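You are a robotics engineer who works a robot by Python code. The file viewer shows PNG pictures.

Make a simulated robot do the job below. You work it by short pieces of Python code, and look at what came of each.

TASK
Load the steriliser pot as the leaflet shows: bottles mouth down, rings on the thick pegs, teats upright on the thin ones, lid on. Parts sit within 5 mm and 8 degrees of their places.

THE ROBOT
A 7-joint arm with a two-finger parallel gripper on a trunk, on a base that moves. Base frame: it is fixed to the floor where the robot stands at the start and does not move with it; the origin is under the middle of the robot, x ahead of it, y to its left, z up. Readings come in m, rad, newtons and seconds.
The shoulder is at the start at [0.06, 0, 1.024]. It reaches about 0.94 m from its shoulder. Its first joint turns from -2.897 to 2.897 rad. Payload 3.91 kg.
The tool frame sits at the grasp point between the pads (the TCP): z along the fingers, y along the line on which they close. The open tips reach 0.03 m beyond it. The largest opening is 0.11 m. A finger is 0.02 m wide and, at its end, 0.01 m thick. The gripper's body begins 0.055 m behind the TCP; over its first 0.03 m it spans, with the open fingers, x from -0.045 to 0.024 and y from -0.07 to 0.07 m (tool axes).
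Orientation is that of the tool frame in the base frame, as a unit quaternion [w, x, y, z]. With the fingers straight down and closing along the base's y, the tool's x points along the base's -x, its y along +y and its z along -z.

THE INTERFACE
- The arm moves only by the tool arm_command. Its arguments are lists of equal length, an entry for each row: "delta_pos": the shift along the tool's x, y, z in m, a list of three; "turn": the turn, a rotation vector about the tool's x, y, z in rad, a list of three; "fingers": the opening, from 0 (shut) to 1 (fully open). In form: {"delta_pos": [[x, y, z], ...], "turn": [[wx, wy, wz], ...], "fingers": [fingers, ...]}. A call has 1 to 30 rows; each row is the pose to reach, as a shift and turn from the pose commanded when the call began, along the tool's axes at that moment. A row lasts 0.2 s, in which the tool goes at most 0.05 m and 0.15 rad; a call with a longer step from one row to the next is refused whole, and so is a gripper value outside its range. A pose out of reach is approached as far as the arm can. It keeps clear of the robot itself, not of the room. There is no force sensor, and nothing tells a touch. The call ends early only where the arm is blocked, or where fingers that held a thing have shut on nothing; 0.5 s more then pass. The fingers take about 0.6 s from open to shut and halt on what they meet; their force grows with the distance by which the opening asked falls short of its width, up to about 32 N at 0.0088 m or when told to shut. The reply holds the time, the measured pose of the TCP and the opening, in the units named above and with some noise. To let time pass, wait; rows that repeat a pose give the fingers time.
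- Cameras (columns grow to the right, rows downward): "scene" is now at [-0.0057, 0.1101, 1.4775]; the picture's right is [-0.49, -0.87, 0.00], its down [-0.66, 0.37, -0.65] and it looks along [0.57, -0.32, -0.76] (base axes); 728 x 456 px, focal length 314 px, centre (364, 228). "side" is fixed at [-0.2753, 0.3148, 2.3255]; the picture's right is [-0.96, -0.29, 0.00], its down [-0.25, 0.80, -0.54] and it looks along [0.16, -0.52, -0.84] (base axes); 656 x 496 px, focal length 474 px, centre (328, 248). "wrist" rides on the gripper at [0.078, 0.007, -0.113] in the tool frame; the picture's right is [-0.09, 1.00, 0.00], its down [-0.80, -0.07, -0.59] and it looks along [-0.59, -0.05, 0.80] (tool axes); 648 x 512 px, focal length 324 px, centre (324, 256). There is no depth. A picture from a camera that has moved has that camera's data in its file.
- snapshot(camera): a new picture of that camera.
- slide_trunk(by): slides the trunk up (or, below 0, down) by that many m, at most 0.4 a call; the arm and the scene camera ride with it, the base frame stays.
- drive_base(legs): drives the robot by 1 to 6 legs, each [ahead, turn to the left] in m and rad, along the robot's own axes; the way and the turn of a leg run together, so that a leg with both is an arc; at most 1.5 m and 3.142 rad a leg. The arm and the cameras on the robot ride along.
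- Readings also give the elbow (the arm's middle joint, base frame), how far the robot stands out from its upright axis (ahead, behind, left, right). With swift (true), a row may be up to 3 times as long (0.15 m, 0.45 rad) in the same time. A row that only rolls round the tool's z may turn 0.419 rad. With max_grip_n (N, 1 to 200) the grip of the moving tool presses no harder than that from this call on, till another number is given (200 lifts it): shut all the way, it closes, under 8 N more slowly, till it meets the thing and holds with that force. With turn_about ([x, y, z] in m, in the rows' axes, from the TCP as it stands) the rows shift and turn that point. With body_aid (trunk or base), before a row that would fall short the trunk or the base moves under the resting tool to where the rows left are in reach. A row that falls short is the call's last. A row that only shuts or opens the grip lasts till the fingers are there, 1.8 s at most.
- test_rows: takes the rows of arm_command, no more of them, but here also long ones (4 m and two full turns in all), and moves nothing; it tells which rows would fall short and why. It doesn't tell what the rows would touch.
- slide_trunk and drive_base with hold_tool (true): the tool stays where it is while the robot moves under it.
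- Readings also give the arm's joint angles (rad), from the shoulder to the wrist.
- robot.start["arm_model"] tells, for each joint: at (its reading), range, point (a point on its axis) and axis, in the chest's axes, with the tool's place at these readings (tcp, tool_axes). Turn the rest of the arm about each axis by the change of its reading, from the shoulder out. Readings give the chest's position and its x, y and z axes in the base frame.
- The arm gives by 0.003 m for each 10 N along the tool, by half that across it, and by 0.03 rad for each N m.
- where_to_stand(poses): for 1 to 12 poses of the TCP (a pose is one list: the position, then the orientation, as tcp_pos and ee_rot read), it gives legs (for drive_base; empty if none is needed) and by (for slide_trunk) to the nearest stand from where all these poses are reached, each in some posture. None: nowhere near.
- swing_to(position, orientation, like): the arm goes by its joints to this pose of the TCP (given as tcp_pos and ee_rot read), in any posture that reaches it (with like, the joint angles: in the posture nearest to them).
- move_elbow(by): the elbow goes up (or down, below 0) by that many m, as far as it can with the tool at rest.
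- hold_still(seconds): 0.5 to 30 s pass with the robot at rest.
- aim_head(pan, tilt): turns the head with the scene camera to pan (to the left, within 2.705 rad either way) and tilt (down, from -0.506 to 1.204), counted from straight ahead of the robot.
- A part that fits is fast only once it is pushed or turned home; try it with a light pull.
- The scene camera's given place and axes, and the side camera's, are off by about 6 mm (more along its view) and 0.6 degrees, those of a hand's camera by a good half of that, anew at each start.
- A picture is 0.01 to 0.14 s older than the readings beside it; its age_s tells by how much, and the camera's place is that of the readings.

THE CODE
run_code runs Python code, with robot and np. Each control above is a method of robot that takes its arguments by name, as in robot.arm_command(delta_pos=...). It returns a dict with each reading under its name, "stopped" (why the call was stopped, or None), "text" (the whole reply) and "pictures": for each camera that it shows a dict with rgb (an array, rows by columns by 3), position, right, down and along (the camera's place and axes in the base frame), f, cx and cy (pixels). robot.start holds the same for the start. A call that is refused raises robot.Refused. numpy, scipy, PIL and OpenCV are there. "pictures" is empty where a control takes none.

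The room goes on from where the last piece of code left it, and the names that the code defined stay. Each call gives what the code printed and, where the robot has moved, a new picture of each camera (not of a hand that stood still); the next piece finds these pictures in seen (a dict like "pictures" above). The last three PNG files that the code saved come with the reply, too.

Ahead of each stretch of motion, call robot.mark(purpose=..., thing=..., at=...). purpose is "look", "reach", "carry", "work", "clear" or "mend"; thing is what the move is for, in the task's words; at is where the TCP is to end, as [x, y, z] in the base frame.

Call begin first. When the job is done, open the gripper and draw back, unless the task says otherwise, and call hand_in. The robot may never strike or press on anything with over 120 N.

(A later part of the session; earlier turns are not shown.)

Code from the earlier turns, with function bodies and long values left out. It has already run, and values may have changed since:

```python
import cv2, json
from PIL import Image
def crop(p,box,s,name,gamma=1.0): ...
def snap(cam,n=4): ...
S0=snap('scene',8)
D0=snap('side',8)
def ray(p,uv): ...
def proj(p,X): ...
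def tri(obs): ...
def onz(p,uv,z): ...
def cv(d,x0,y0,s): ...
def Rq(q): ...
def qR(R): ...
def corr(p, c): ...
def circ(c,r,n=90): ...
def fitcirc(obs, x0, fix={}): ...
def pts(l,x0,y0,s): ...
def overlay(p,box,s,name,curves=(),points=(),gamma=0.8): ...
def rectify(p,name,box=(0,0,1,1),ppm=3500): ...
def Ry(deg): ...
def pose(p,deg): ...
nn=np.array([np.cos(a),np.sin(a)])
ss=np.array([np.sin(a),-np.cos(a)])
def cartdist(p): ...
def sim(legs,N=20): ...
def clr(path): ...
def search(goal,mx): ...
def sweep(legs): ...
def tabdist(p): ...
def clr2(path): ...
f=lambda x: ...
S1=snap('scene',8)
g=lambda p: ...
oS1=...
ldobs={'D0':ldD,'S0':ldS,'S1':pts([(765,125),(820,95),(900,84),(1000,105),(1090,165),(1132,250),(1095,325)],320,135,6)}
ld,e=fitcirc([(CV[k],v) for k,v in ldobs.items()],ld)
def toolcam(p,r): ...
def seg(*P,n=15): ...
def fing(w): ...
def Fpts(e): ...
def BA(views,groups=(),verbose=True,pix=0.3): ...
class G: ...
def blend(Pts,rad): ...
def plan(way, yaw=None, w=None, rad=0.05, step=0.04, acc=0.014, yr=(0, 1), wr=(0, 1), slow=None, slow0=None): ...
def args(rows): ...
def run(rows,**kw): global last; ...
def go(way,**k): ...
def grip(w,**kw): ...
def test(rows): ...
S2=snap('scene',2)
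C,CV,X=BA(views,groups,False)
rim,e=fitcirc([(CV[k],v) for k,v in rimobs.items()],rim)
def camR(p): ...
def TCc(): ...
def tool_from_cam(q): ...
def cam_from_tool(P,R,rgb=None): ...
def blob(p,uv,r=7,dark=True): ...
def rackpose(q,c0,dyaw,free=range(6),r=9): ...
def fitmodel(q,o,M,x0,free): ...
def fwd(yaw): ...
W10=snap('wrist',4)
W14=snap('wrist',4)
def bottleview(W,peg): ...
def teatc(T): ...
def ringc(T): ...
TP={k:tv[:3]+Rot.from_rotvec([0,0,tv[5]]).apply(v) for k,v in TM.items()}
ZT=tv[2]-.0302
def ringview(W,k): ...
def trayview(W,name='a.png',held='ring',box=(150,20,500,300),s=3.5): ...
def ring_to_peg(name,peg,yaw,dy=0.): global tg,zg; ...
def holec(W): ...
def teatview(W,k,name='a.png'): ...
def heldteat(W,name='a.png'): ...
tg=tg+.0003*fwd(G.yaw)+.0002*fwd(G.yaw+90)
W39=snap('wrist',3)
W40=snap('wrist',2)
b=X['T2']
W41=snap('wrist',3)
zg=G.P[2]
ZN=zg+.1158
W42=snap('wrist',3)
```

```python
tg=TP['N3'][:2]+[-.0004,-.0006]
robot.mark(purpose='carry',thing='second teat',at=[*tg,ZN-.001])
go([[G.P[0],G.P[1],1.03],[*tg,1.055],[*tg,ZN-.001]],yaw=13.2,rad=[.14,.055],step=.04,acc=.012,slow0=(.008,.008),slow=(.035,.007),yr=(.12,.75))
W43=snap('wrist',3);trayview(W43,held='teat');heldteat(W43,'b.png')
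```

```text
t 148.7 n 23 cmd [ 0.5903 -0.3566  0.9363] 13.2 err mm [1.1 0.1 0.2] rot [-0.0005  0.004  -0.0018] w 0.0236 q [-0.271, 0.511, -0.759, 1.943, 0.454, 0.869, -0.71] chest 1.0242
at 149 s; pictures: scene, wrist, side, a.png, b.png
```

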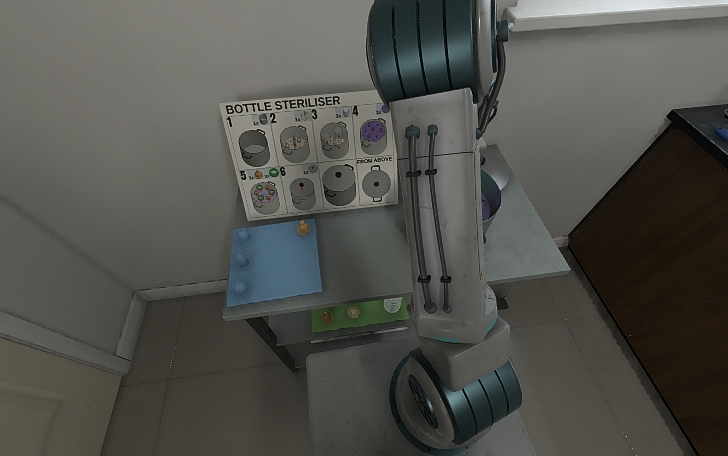

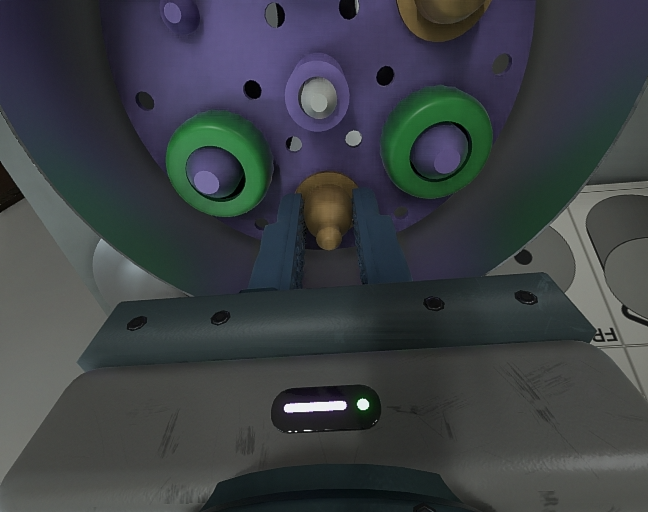

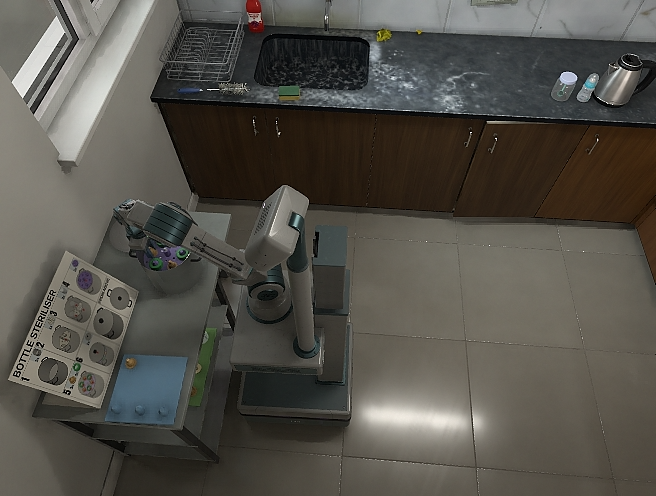

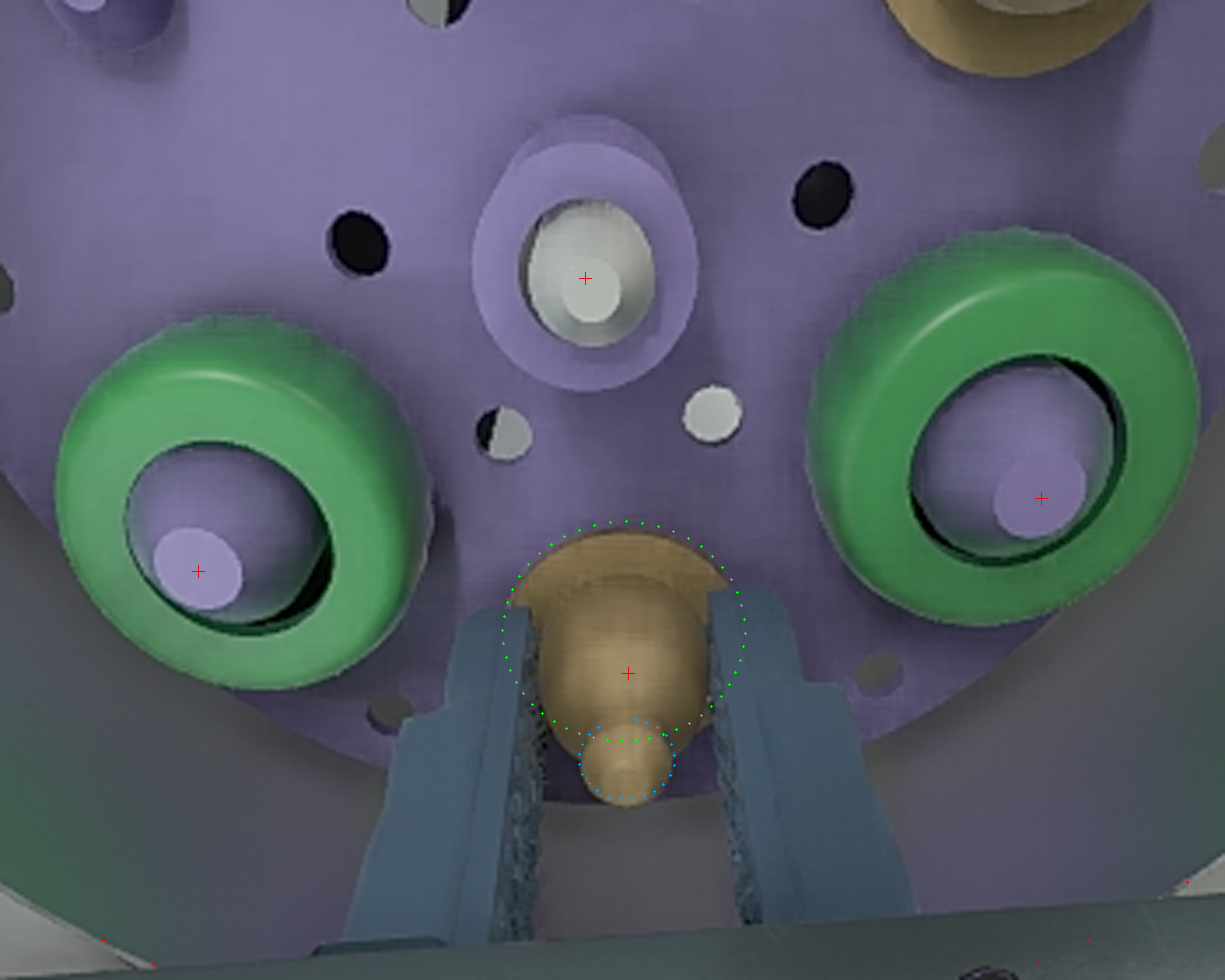

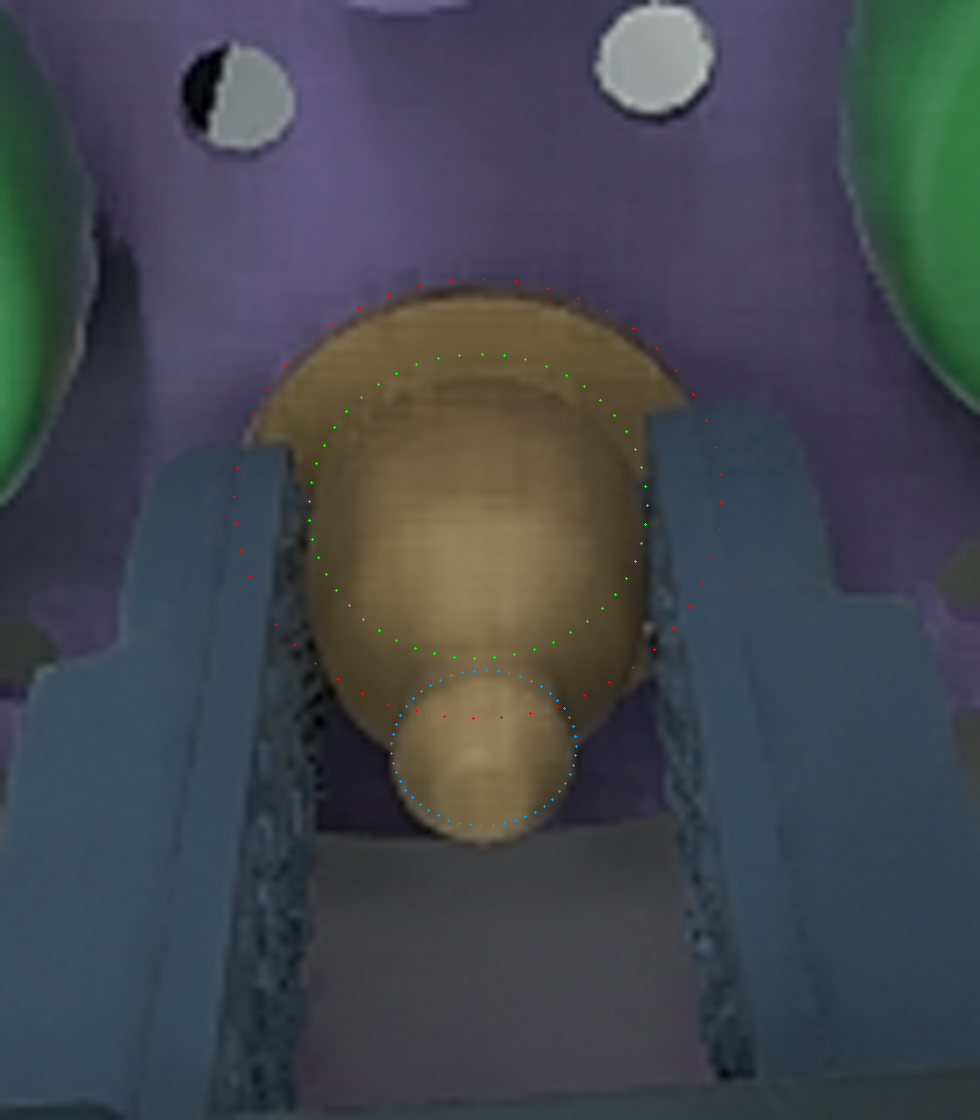

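```python
robot.mark(purpose='clear',thing='second teat',at=[*tg,1.0])
grip(.033)
W44=snap('wrist',2);W44c=(G.P,G.R);heldteat(W44,'b.png')
b=X['T1']
robot.mark(purpose='reach',thing='third teat',at=[b[0],b[1],.8215])
go([[G.P[0],G.P[1],1.035],[b[0],b[1],1.0],[b[0],b[1],.868]],yaw=25,w=.040,rad=[.045,.09],wr=(.25,.7),yr=(.18,.85),step=.045)
W45=snap('wrist',3);teatview(W45,'T1')
```

```text
t 149.3 n 1 cmd [ 0.5903 -0.3566  0.9363] 13.2 err mm [1.  0.1 0.2] rot [-0.0005  0.004  -0.0018] w 0.0322 q [-0.271, 0.511, -0.759, 1.943, 0.454, 0.869, -0.71] chest 1.0242
t 152.7 n 15 cmd [ 0.5172 -0.0011  0.868 ] 25.0 err mm [ 0.1 -0.7  1.9] rot [ 0.0015  0.0024 -0.0031] w 0.0394 q [-0.853, 0.663, -0.545, 1.85, 0.482, 0.763, -0.141] chest 1.0239
at 153 s; pictures: scene, wrist, side, b.png, a.png
```

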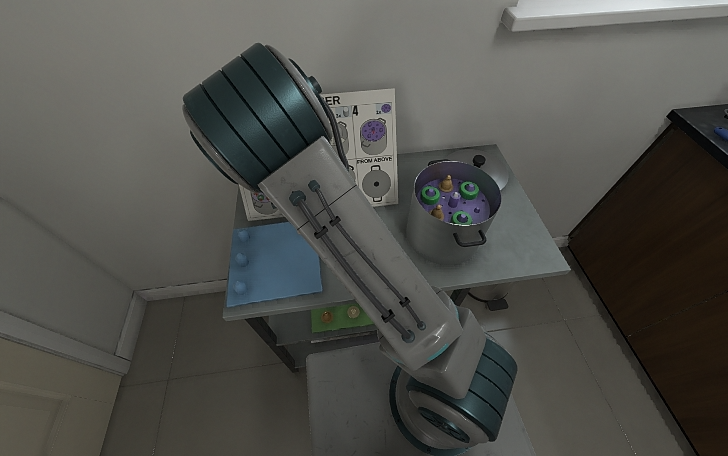

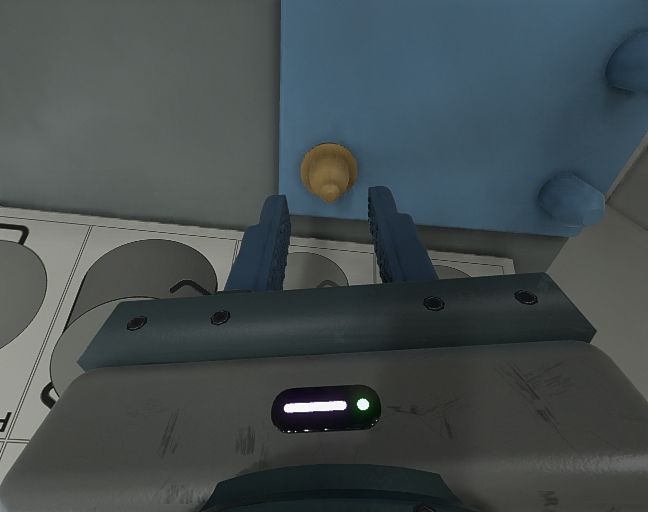

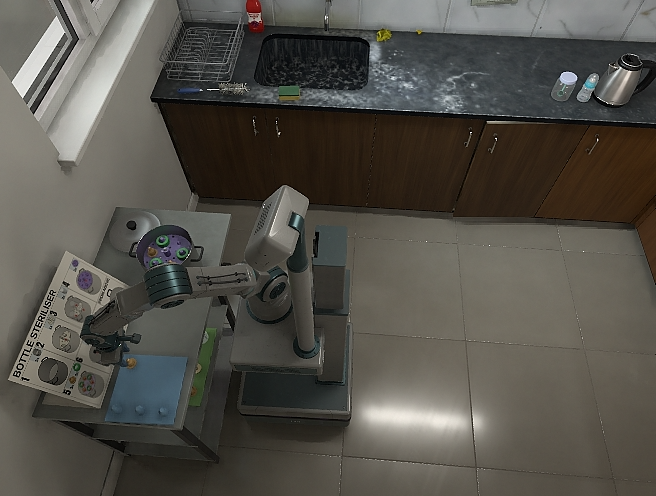

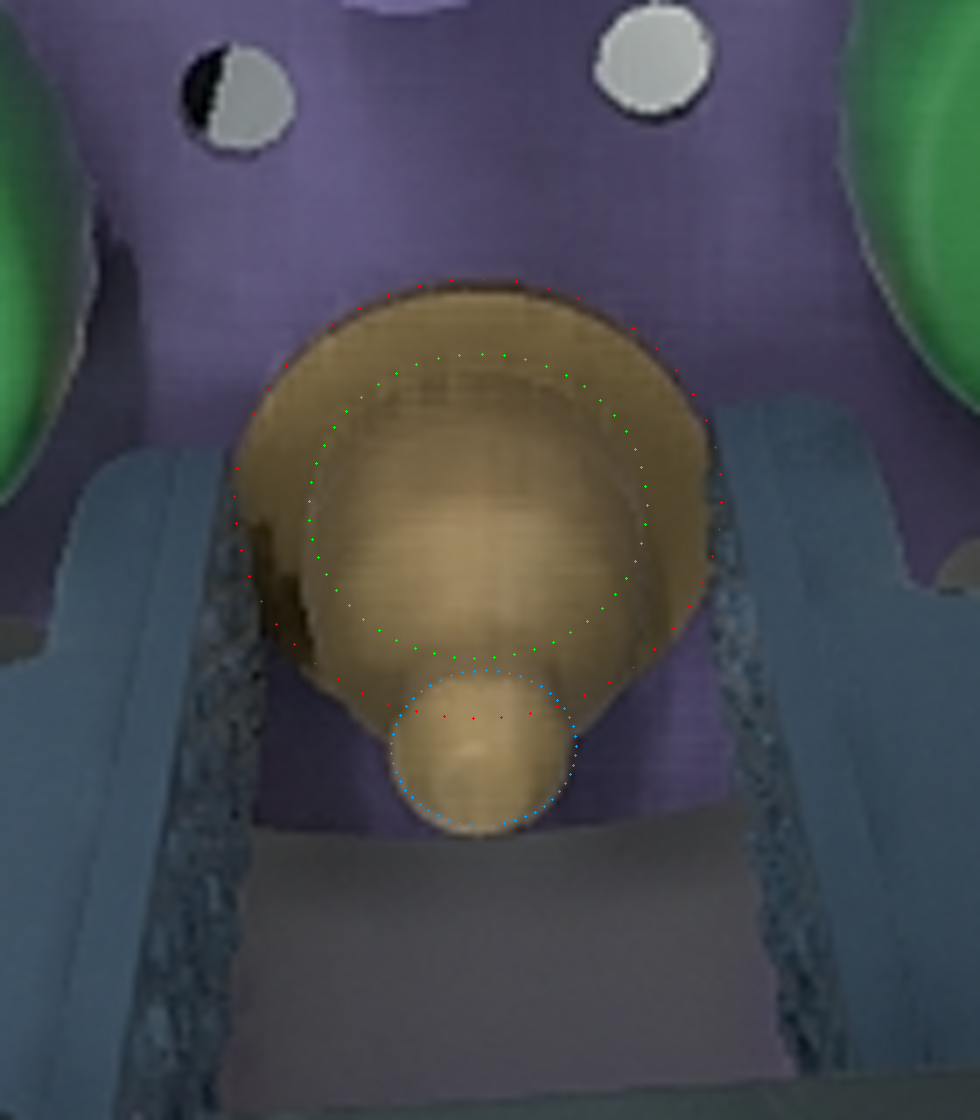

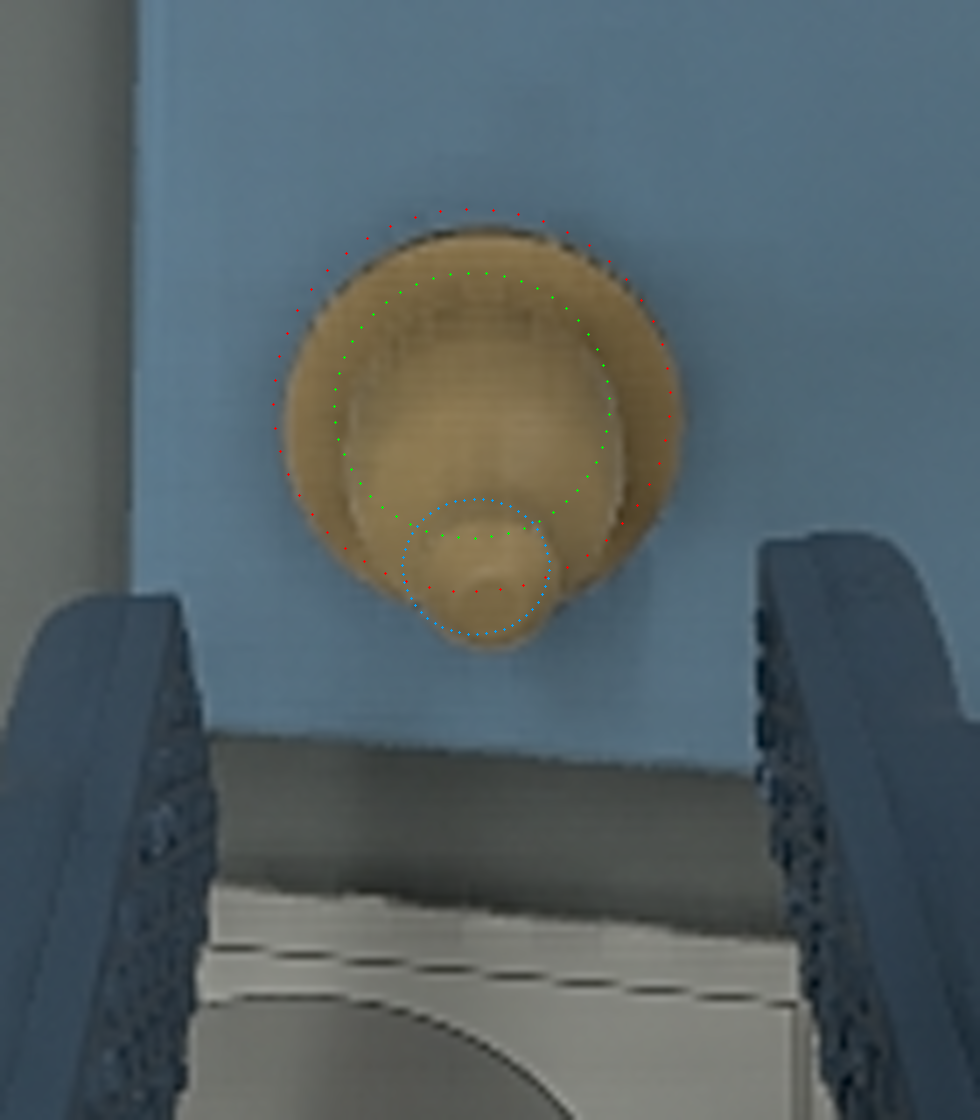

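```python
go([[*(b[:2]+.0013*fwd(G.yaw)+.001*fwd(G.yaw+90)),.8213]],step=.018)
r=grip(0)
zg=.8215
W46=snap('wrist',3);heldteat(W46)
```

```text
t 153.9 n 4 cmd [0.518  0.0004 0.8213] 25.0 err mm [ 0.2 -0.8 -1.5] rot [-0.0004  0.002  -0.0031] w 0.0394 q [-0.806, 0.747, -0.48, 1.852, 0.531, 0.672, -0.178] chest 1.0239
t 155.5 n 1 cmd [0.518  0.0004 0.8213] 25.0 err mm [ 0.1  0.1 -0.9] rot [-0.0009  0.0039 -0.0031] w 0.0235 q [-0.808, 0.749, -0.48, 1.85, 0.529, 0.674, -0.175] chest 1.0239
at 156 s; pictures: scene, wrist, side, a.png
```

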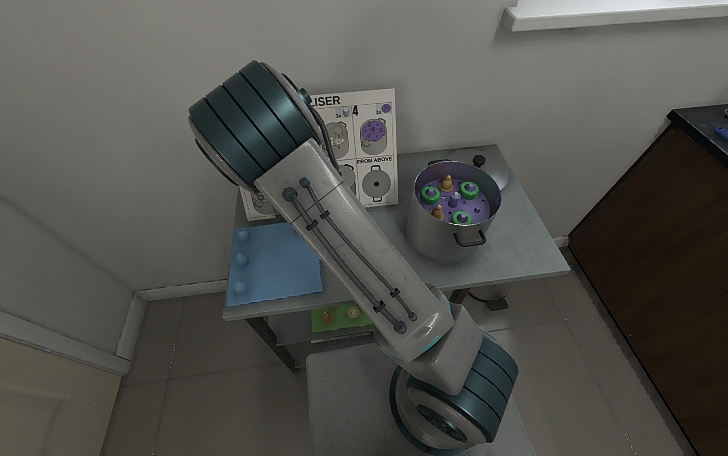

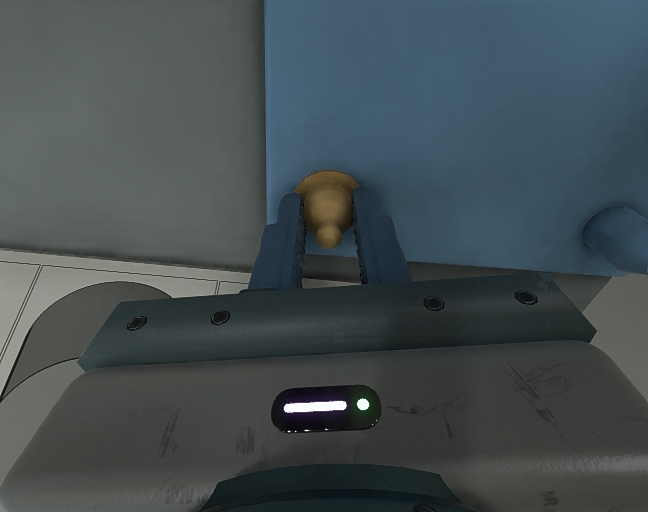

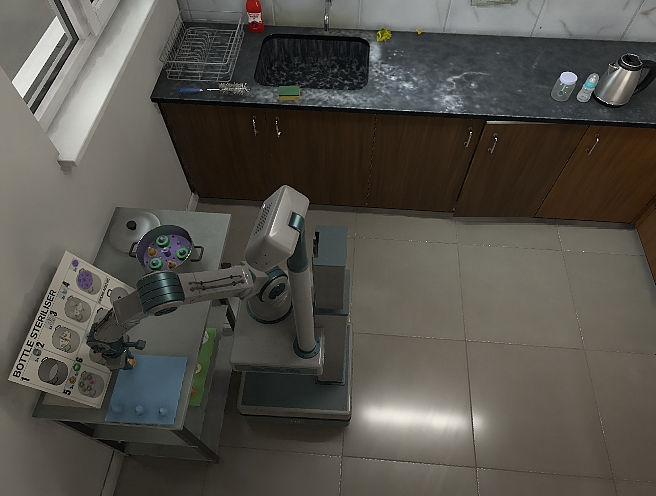

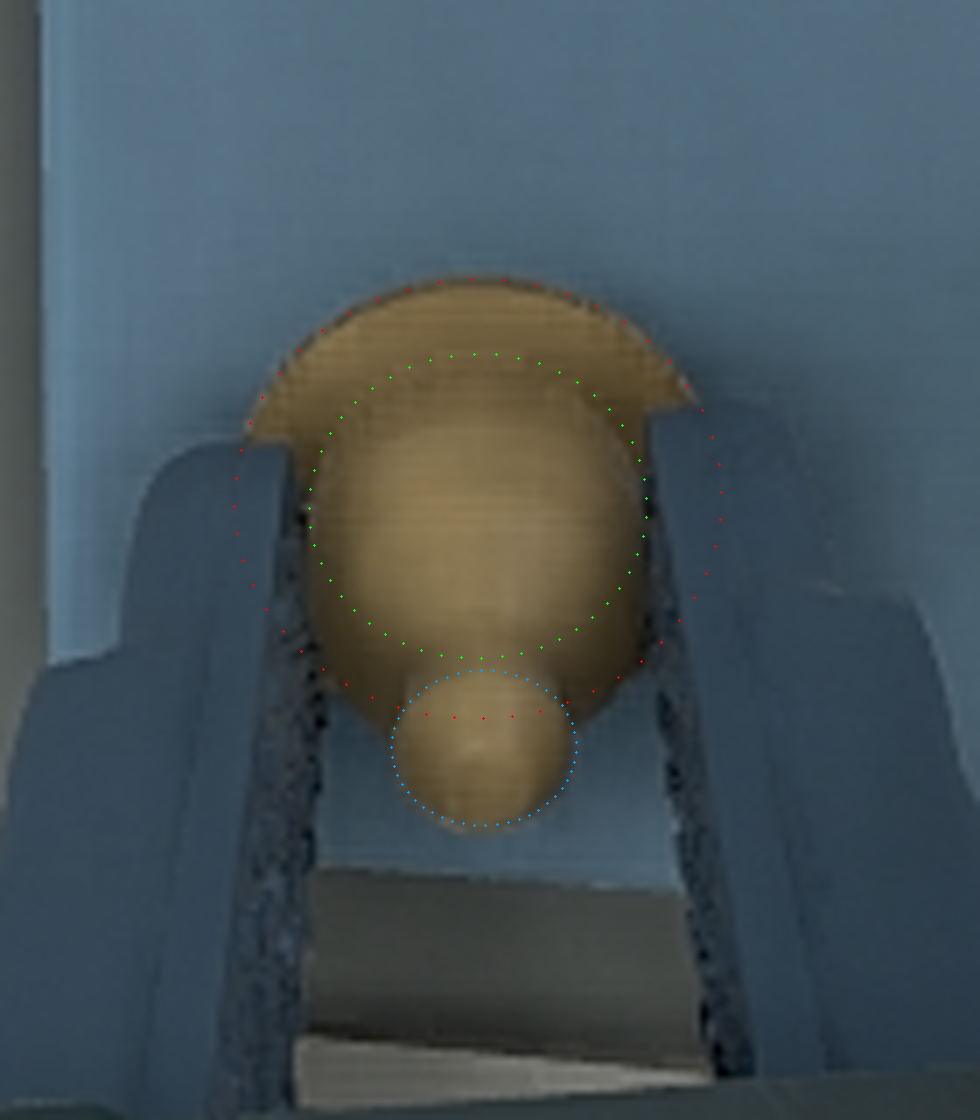

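```python
tg=TP['N1'][:2]+[-.0001,0]
robot.mark(purpose='carry',thing='third teat',at=[*tg,.9365])
go([[G.P[0],G.P[1],1.03],[*tg,1.055],[*tg,.9365]],yaw=73.2,rad=[.14,.055],step=.04,acc=.012,slow0=(.008,.008),slow=(.035,.007),yr=(.14,.82))
W47=snap('wrist',3);trayview(W47,held='teat');heldteat(W47,'b.png')
q=cam_from_tool(np.array([.52,-.421,1.045]),Ry(73.3),W14['rgb'])
kn=X['knob']
ld,e=fitcirc([(CV[k],v) for k,v in ldobs.items()],ld);print(ld,kn)
overlay(q,(0,30,200,230),6,'c.png',[circ(ld[:3],ld[3]),circ(kn,.017,40)])
```

```text
t 160.9 n 25 cmd [ 0.5199 -0.4223  0.9365] 73.2 err mm [-1.5 -0.1  0.3] rot [-0.0044 -0.0008 -0.0034] w 0.0235 q [-0.169, 0.37, -0.789, 2.14, 0.372, 0.77, -1.887] chest 1.0236
[ 0.7776 -0.4834  0.7861  0.0998] [ 0.7735 -0.4808  0.8359]
at 161 s; pictures: scene, wrist, side, a.png, b.png, c.png
```

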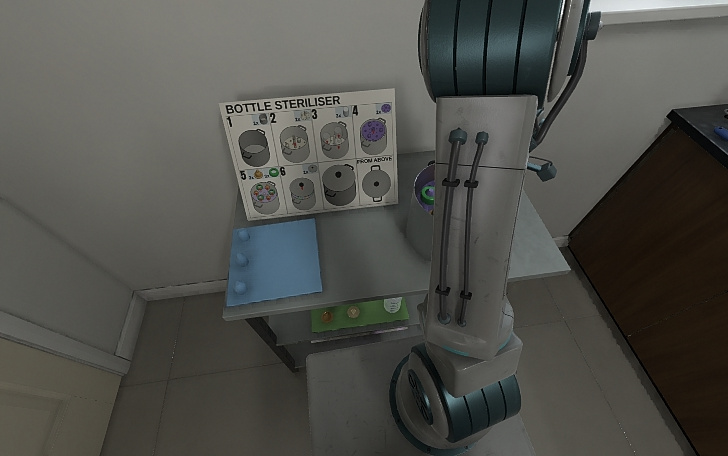

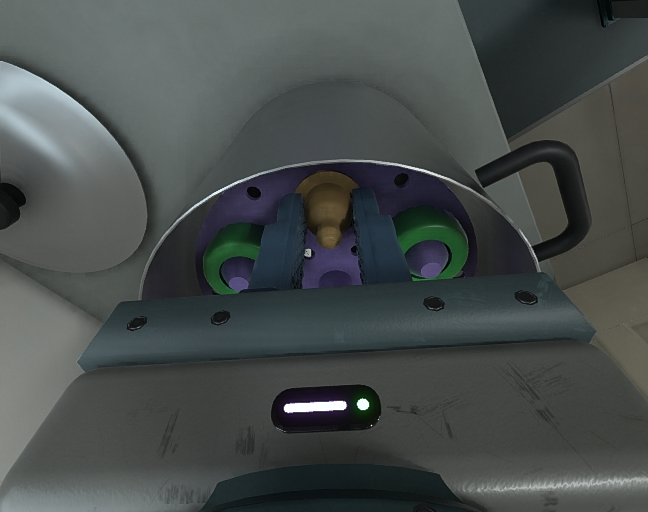

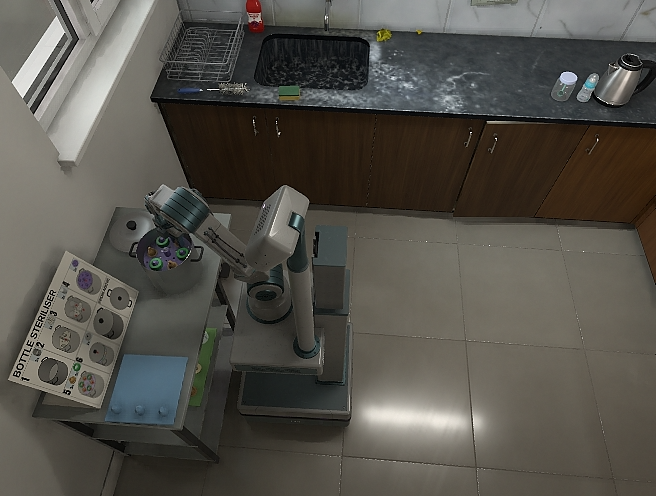

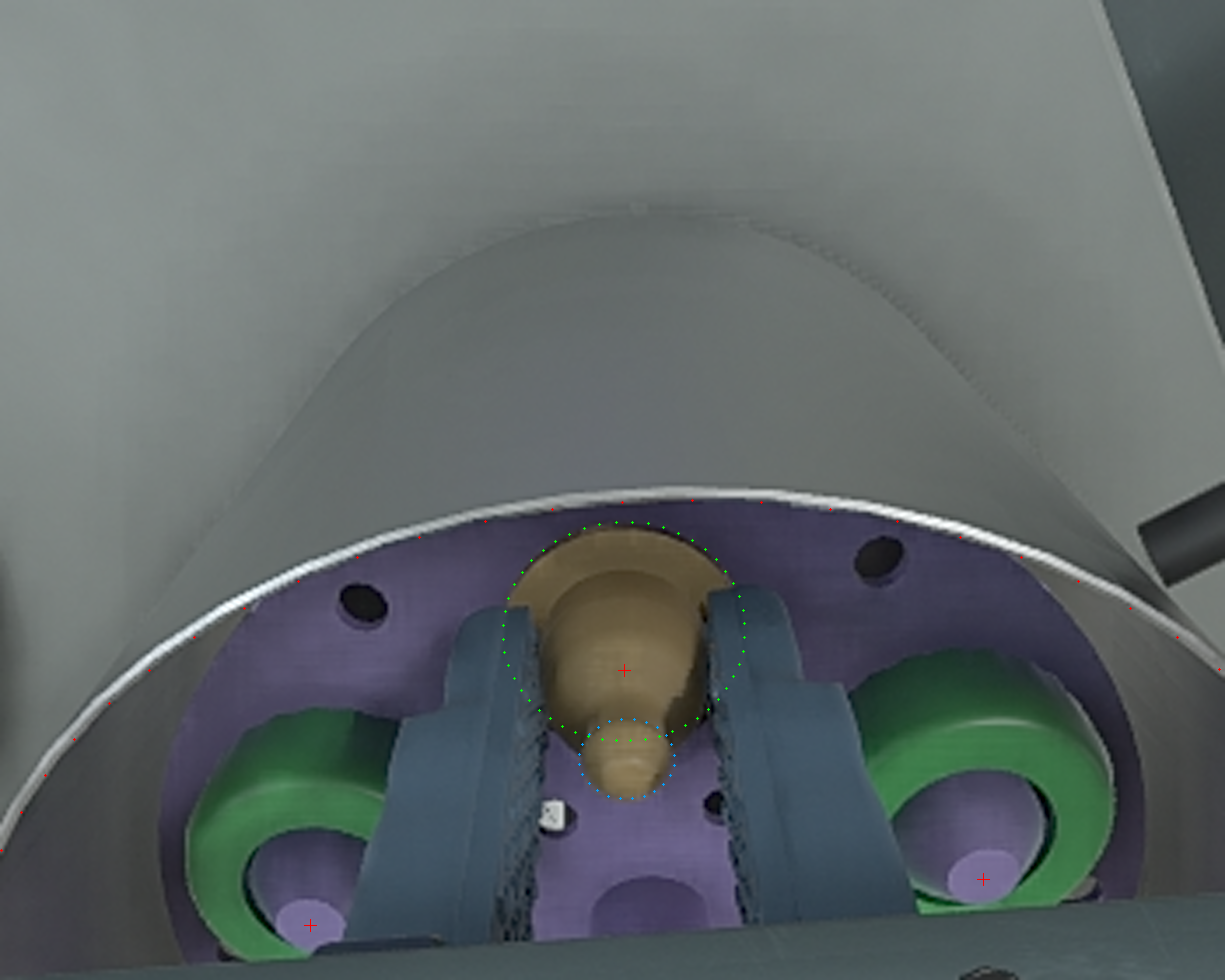

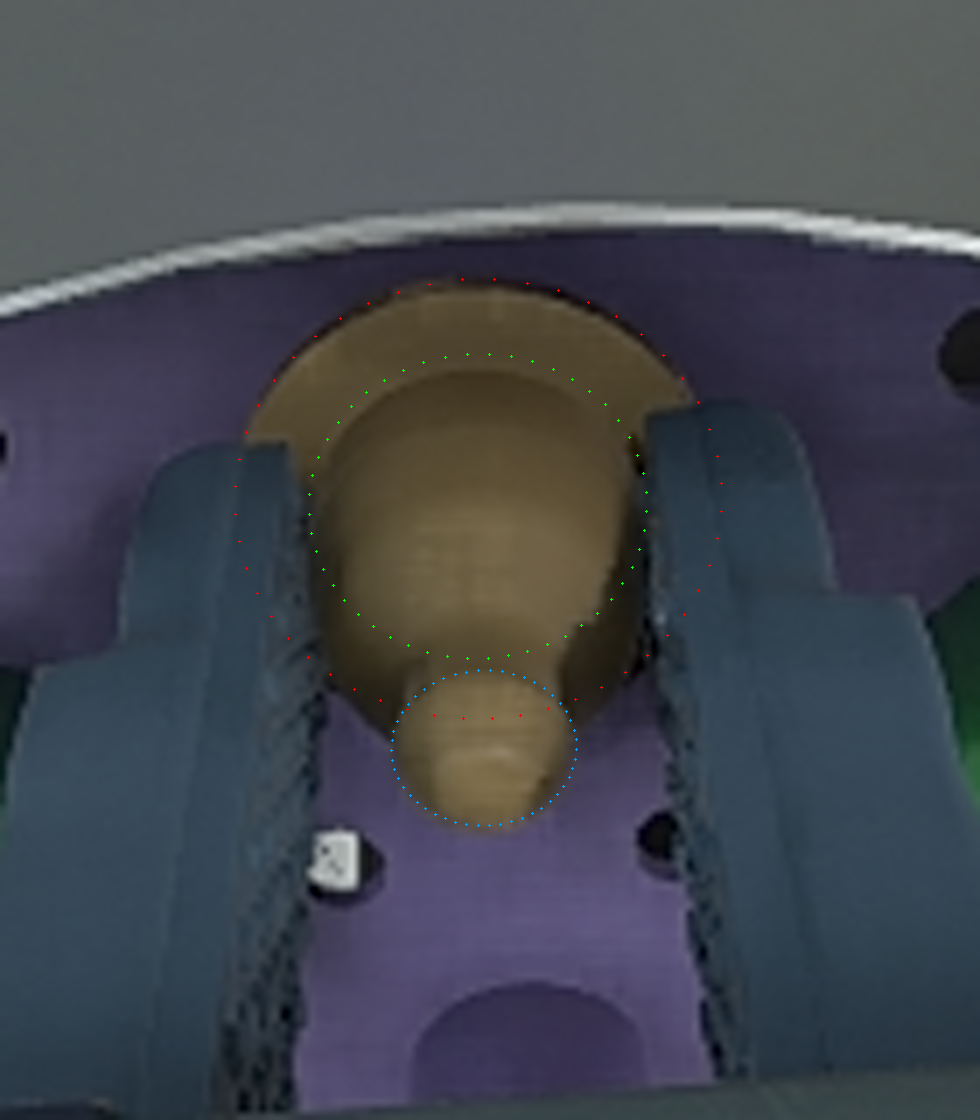

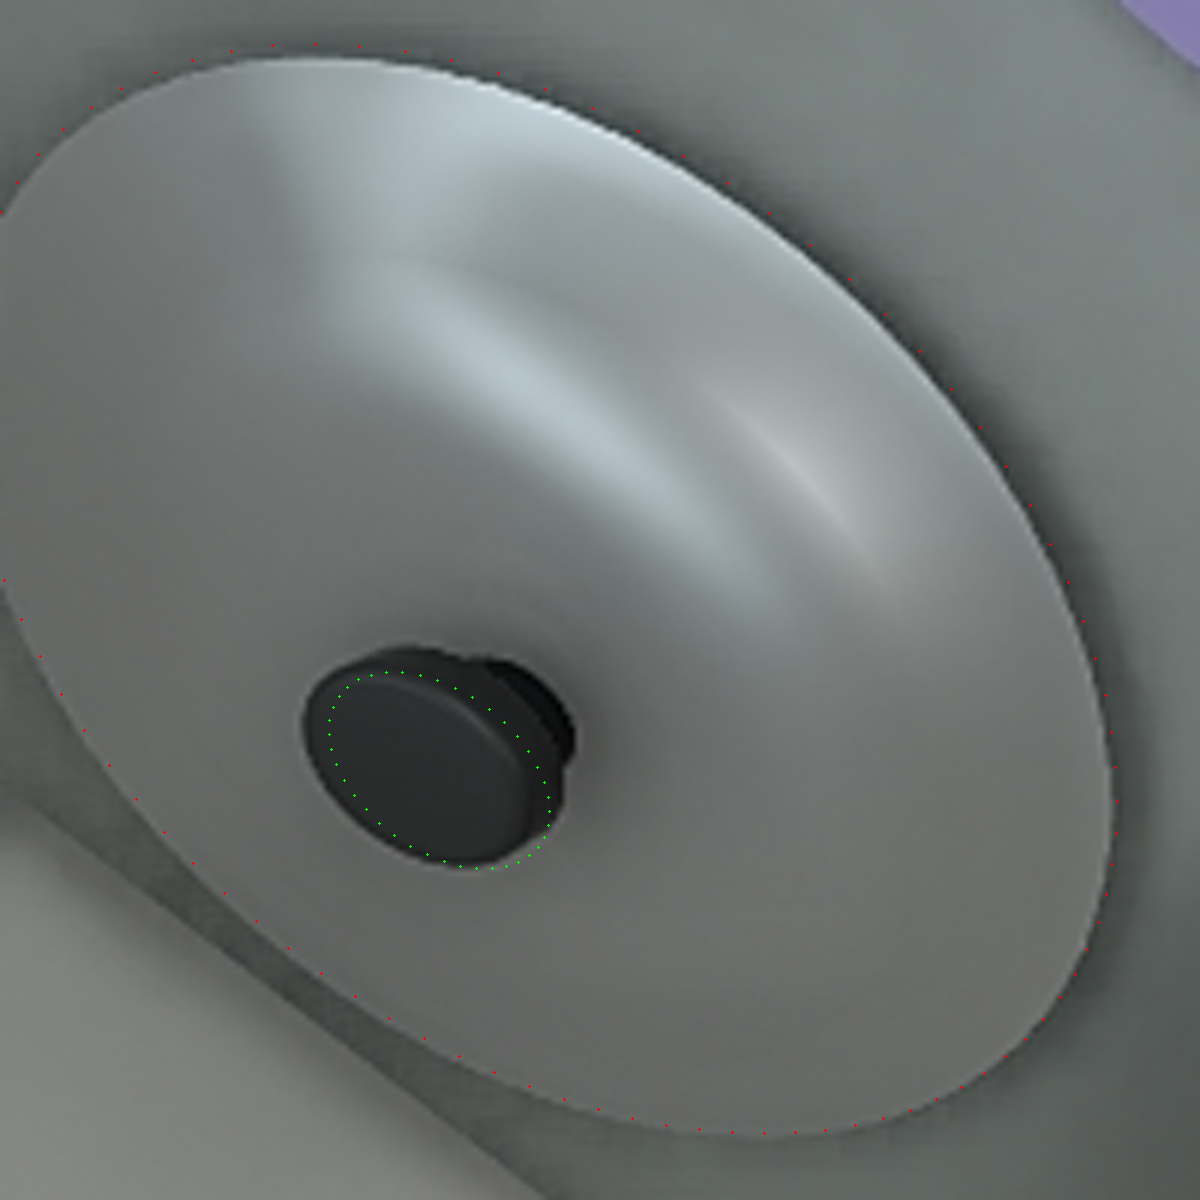

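```python
q14=cam_from_tool(np.array([.52,-.421,1.045]),Ry(73.3),W14['rgb']);q10=cam_from_tool(np.array([.5884,-.356,1.045]),Ry(13.3),W10['rgb'])
l14=pts([(5,212),(130,100),(310,57),(520,95),(720,195),(900,345),(1040,545),(1112,800),(1050,1010),(900,1115),(750,1138),(520,1090),(300,962),(120,785)],0,30,6)
l10=np.array([(139,215),(150,189),(170,175),(197,170.5),(146,243),(170,272)])
ld,e=fitcirc([(q14,l14),(q10,l10)]+[(CV[k],v) for k,v in ldobs.items()],ld);print('lid',ld,e)
kn,r_=tri([(q14,pts([(416,771)],0,30,6)[0]),(q10,pts([(100,1033)],180,0,4)[0]),(CV['S1'],oS1['knob'])]);print('knob',kn,r_)
robot.mark(purpose='clear',thing='third teat',at=[*tg,1.0])
grip(.033)
robot.mark(purpose='reach',thing='lid',at=[kn[0],kn[1],.845])
go([[G.P[0],G.P[1],1.045],[.55,-.43,1.045]],yaw=62,w=.06,rad=.035,yr=(.6,1),wr=(.45,.95))
W48=snap('wrist',5);W48c=(G.P,G.R)
q=cam_from_tool(G.P,G.R,W48['rgb'])
cur=[circ(rim[:3]-[0,0,.001],rim[3])]+[circ([*TP[k][:2],ZT+.002],.018,40) for k in('N1','N2','N3')]+[circ([*TP[k][:2],ZT+.033],.006,20) for k in('N1','N2','N3')]
overlay(q,(190,90,530,300),4,'a.png',cur,[TP[k] for k in('K1','K2','K3')],gamma=.7)
```

```text
lid [ 0.7774 -0.4826  0.788   0.0989] 0.4333235780005968
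knob [ 0.7772 -0.4828  0.8333] [[1.4, -0.9], [0.3, 0.9], [0.2, -0.2]]
t 161.5 n 1 cmd [ 0.5199 -0.4223  0.9365] 73.2 err mm [-1.4 -0.5  0.3] rot [-0.0044 -0.0008 -0.0034] w 0.0324 q [-0.168, 0.37, -0.787, 2.14, 0.372, 0.77, -1.888] chest 1.0236
t 163.2 n 6 cmd [ 0.55  -0.43   1.045] 62.0 err mm [ 0.3 -0.1 -0.5] rot [ 0.001  -0.0017  0.0001] w 0.0595 q [-0.269, 0.283, -0.916, 1.899, 0.257, 1.08, -1.59] chest 1.0237
at 163 s; pictures: scene, wrist, side, a.png
```

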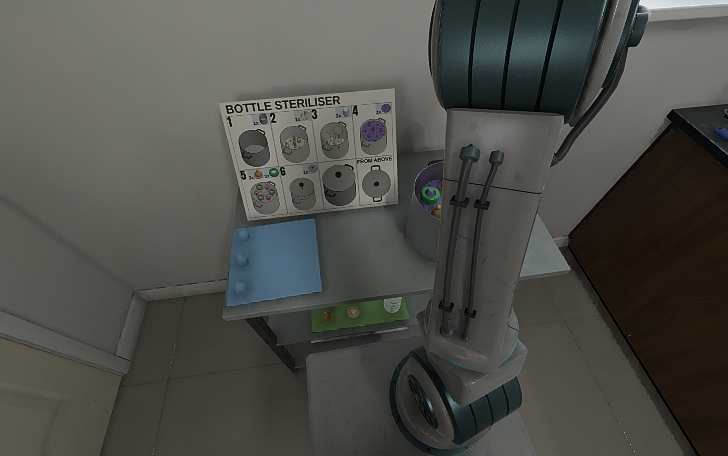

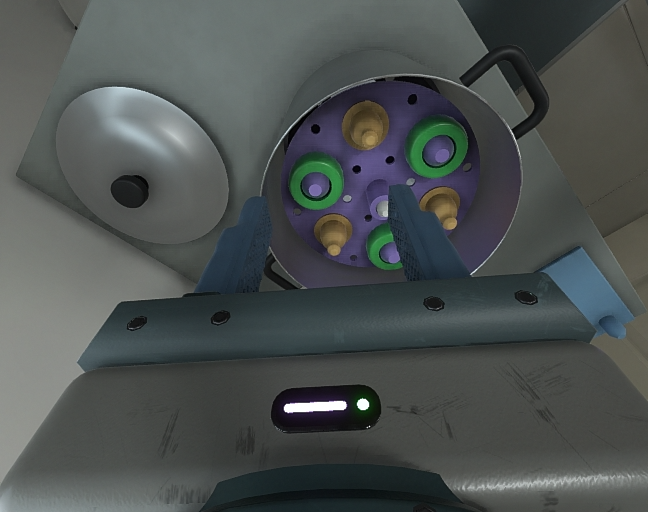

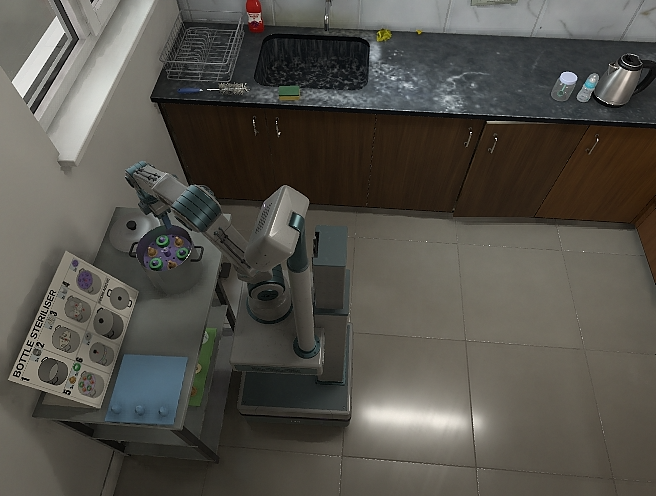

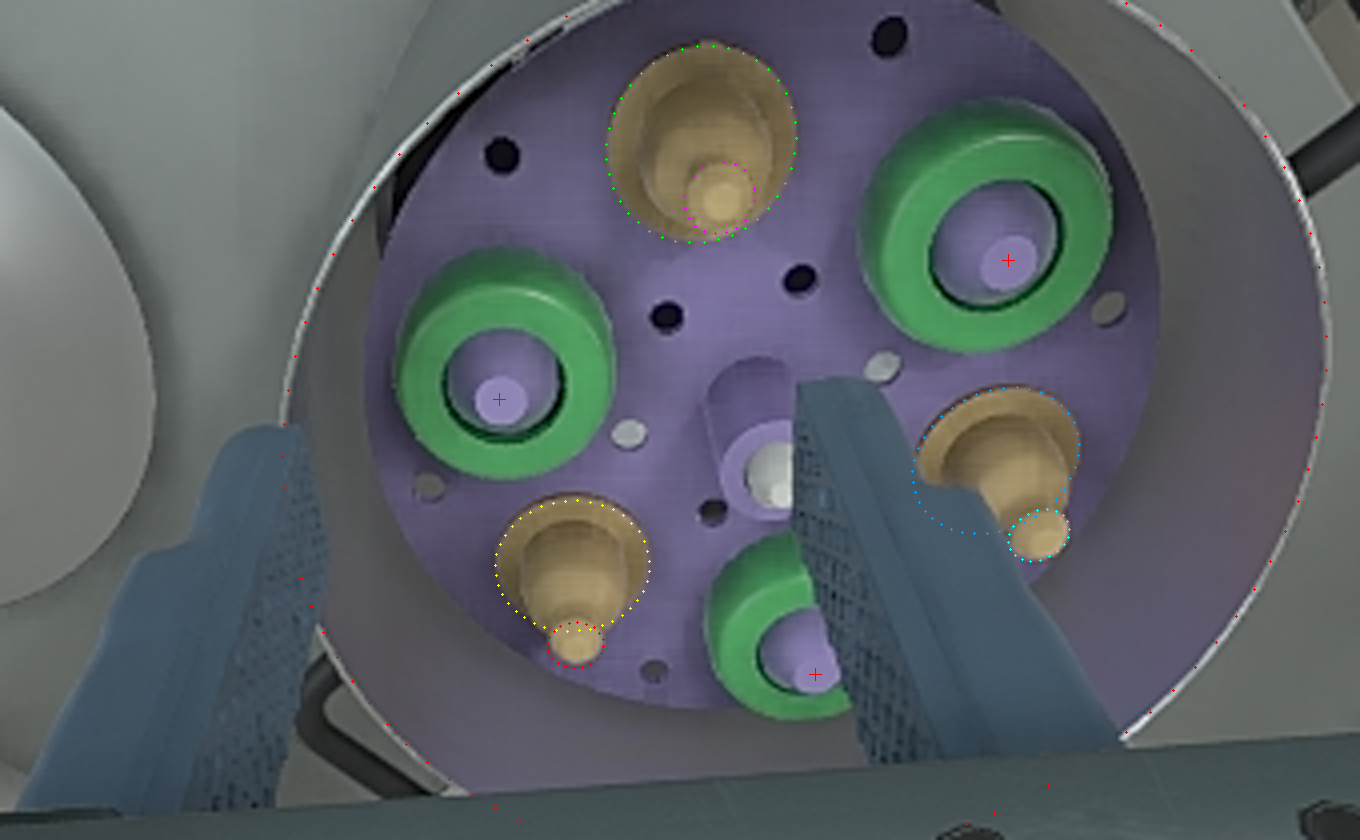

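```python
sl,r_=tri([(CV['S0'],np.array([396,24.])),(CV['S1'],np.array([515,18.])),(CV['D0'],np.array([76,162.])) ]);print('sill',sl,r_,sl[:2]@nn,'lid n',kn[:2]@nn)
assert sl[:2]@nn-kn[:2]@nn>.10 or abs(sl[:2]@ss-kn[:2]@ss)>.15
go([[kn[0],kn[1],1.03],[kn[0],kn[1],.888]],yaw=25,rad=.11,yr=(0,.85))
W49=snap('wrist',4);W49c=(G.P,G.R)
q=cam_from_tool(G.P,G.R,W49['rgb'])
overlay(q,(160,0,500,290),3.5,'a.png',[circ(ld[:3],ld[3]),circ(kn,.017,40),circ(kn-[0,0,.012],.018,40)])
```

```text
sill [ 0.8339 -0.4646  1.1798] [[1.1, -0.4], [0.0, 0.5], [-1.0, 0.6]] 0.7102650102553625 lid n 0.6508753785431074
Traceback (most recent call last):
  File "code64", line 3, in <module>
    assert sl[:2]@nn-kn[:2]@nn>.10 or abs(sl[:2]@ss-kn[:2]@ss)>.15
           ^^^^^^^^^^^^^^^^^^^^^^^^^^^^^^^^^^^^^^^^^^^^^^^^^^^^^^^
AssertionError
at 163 s; pictures: none, as the robot has not moved
```

```python
def cr(p,box,s,gm=.8):
    x0,y0,x1,y1=box;c=cv2.resize(np.ascontiguousarray(p['rgb'][y0:y1,x0:x1]).astype(np.float32),None,fx=s,fy=s,interpolation=cv2.INTER_CUBIC)
    return (255*(np.clip(c,0,255)/255)**gm).astype(np.uint8)
Image.fromarray(np.hstack([cr(S0,(370,0,420,50),10),cr(S1,(490,0,540,50),10),cr(D0,(45,130,95,180),10)])).save('a.png')
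D48=snap('side',4)
crop(D48,(110,150,200,240),12,'b.png',.7)
crop(S2,(440,0,600,180),6,'c.png',.6)
```

```text
at 163 s; pictures: a.png, b.png, c.png
```

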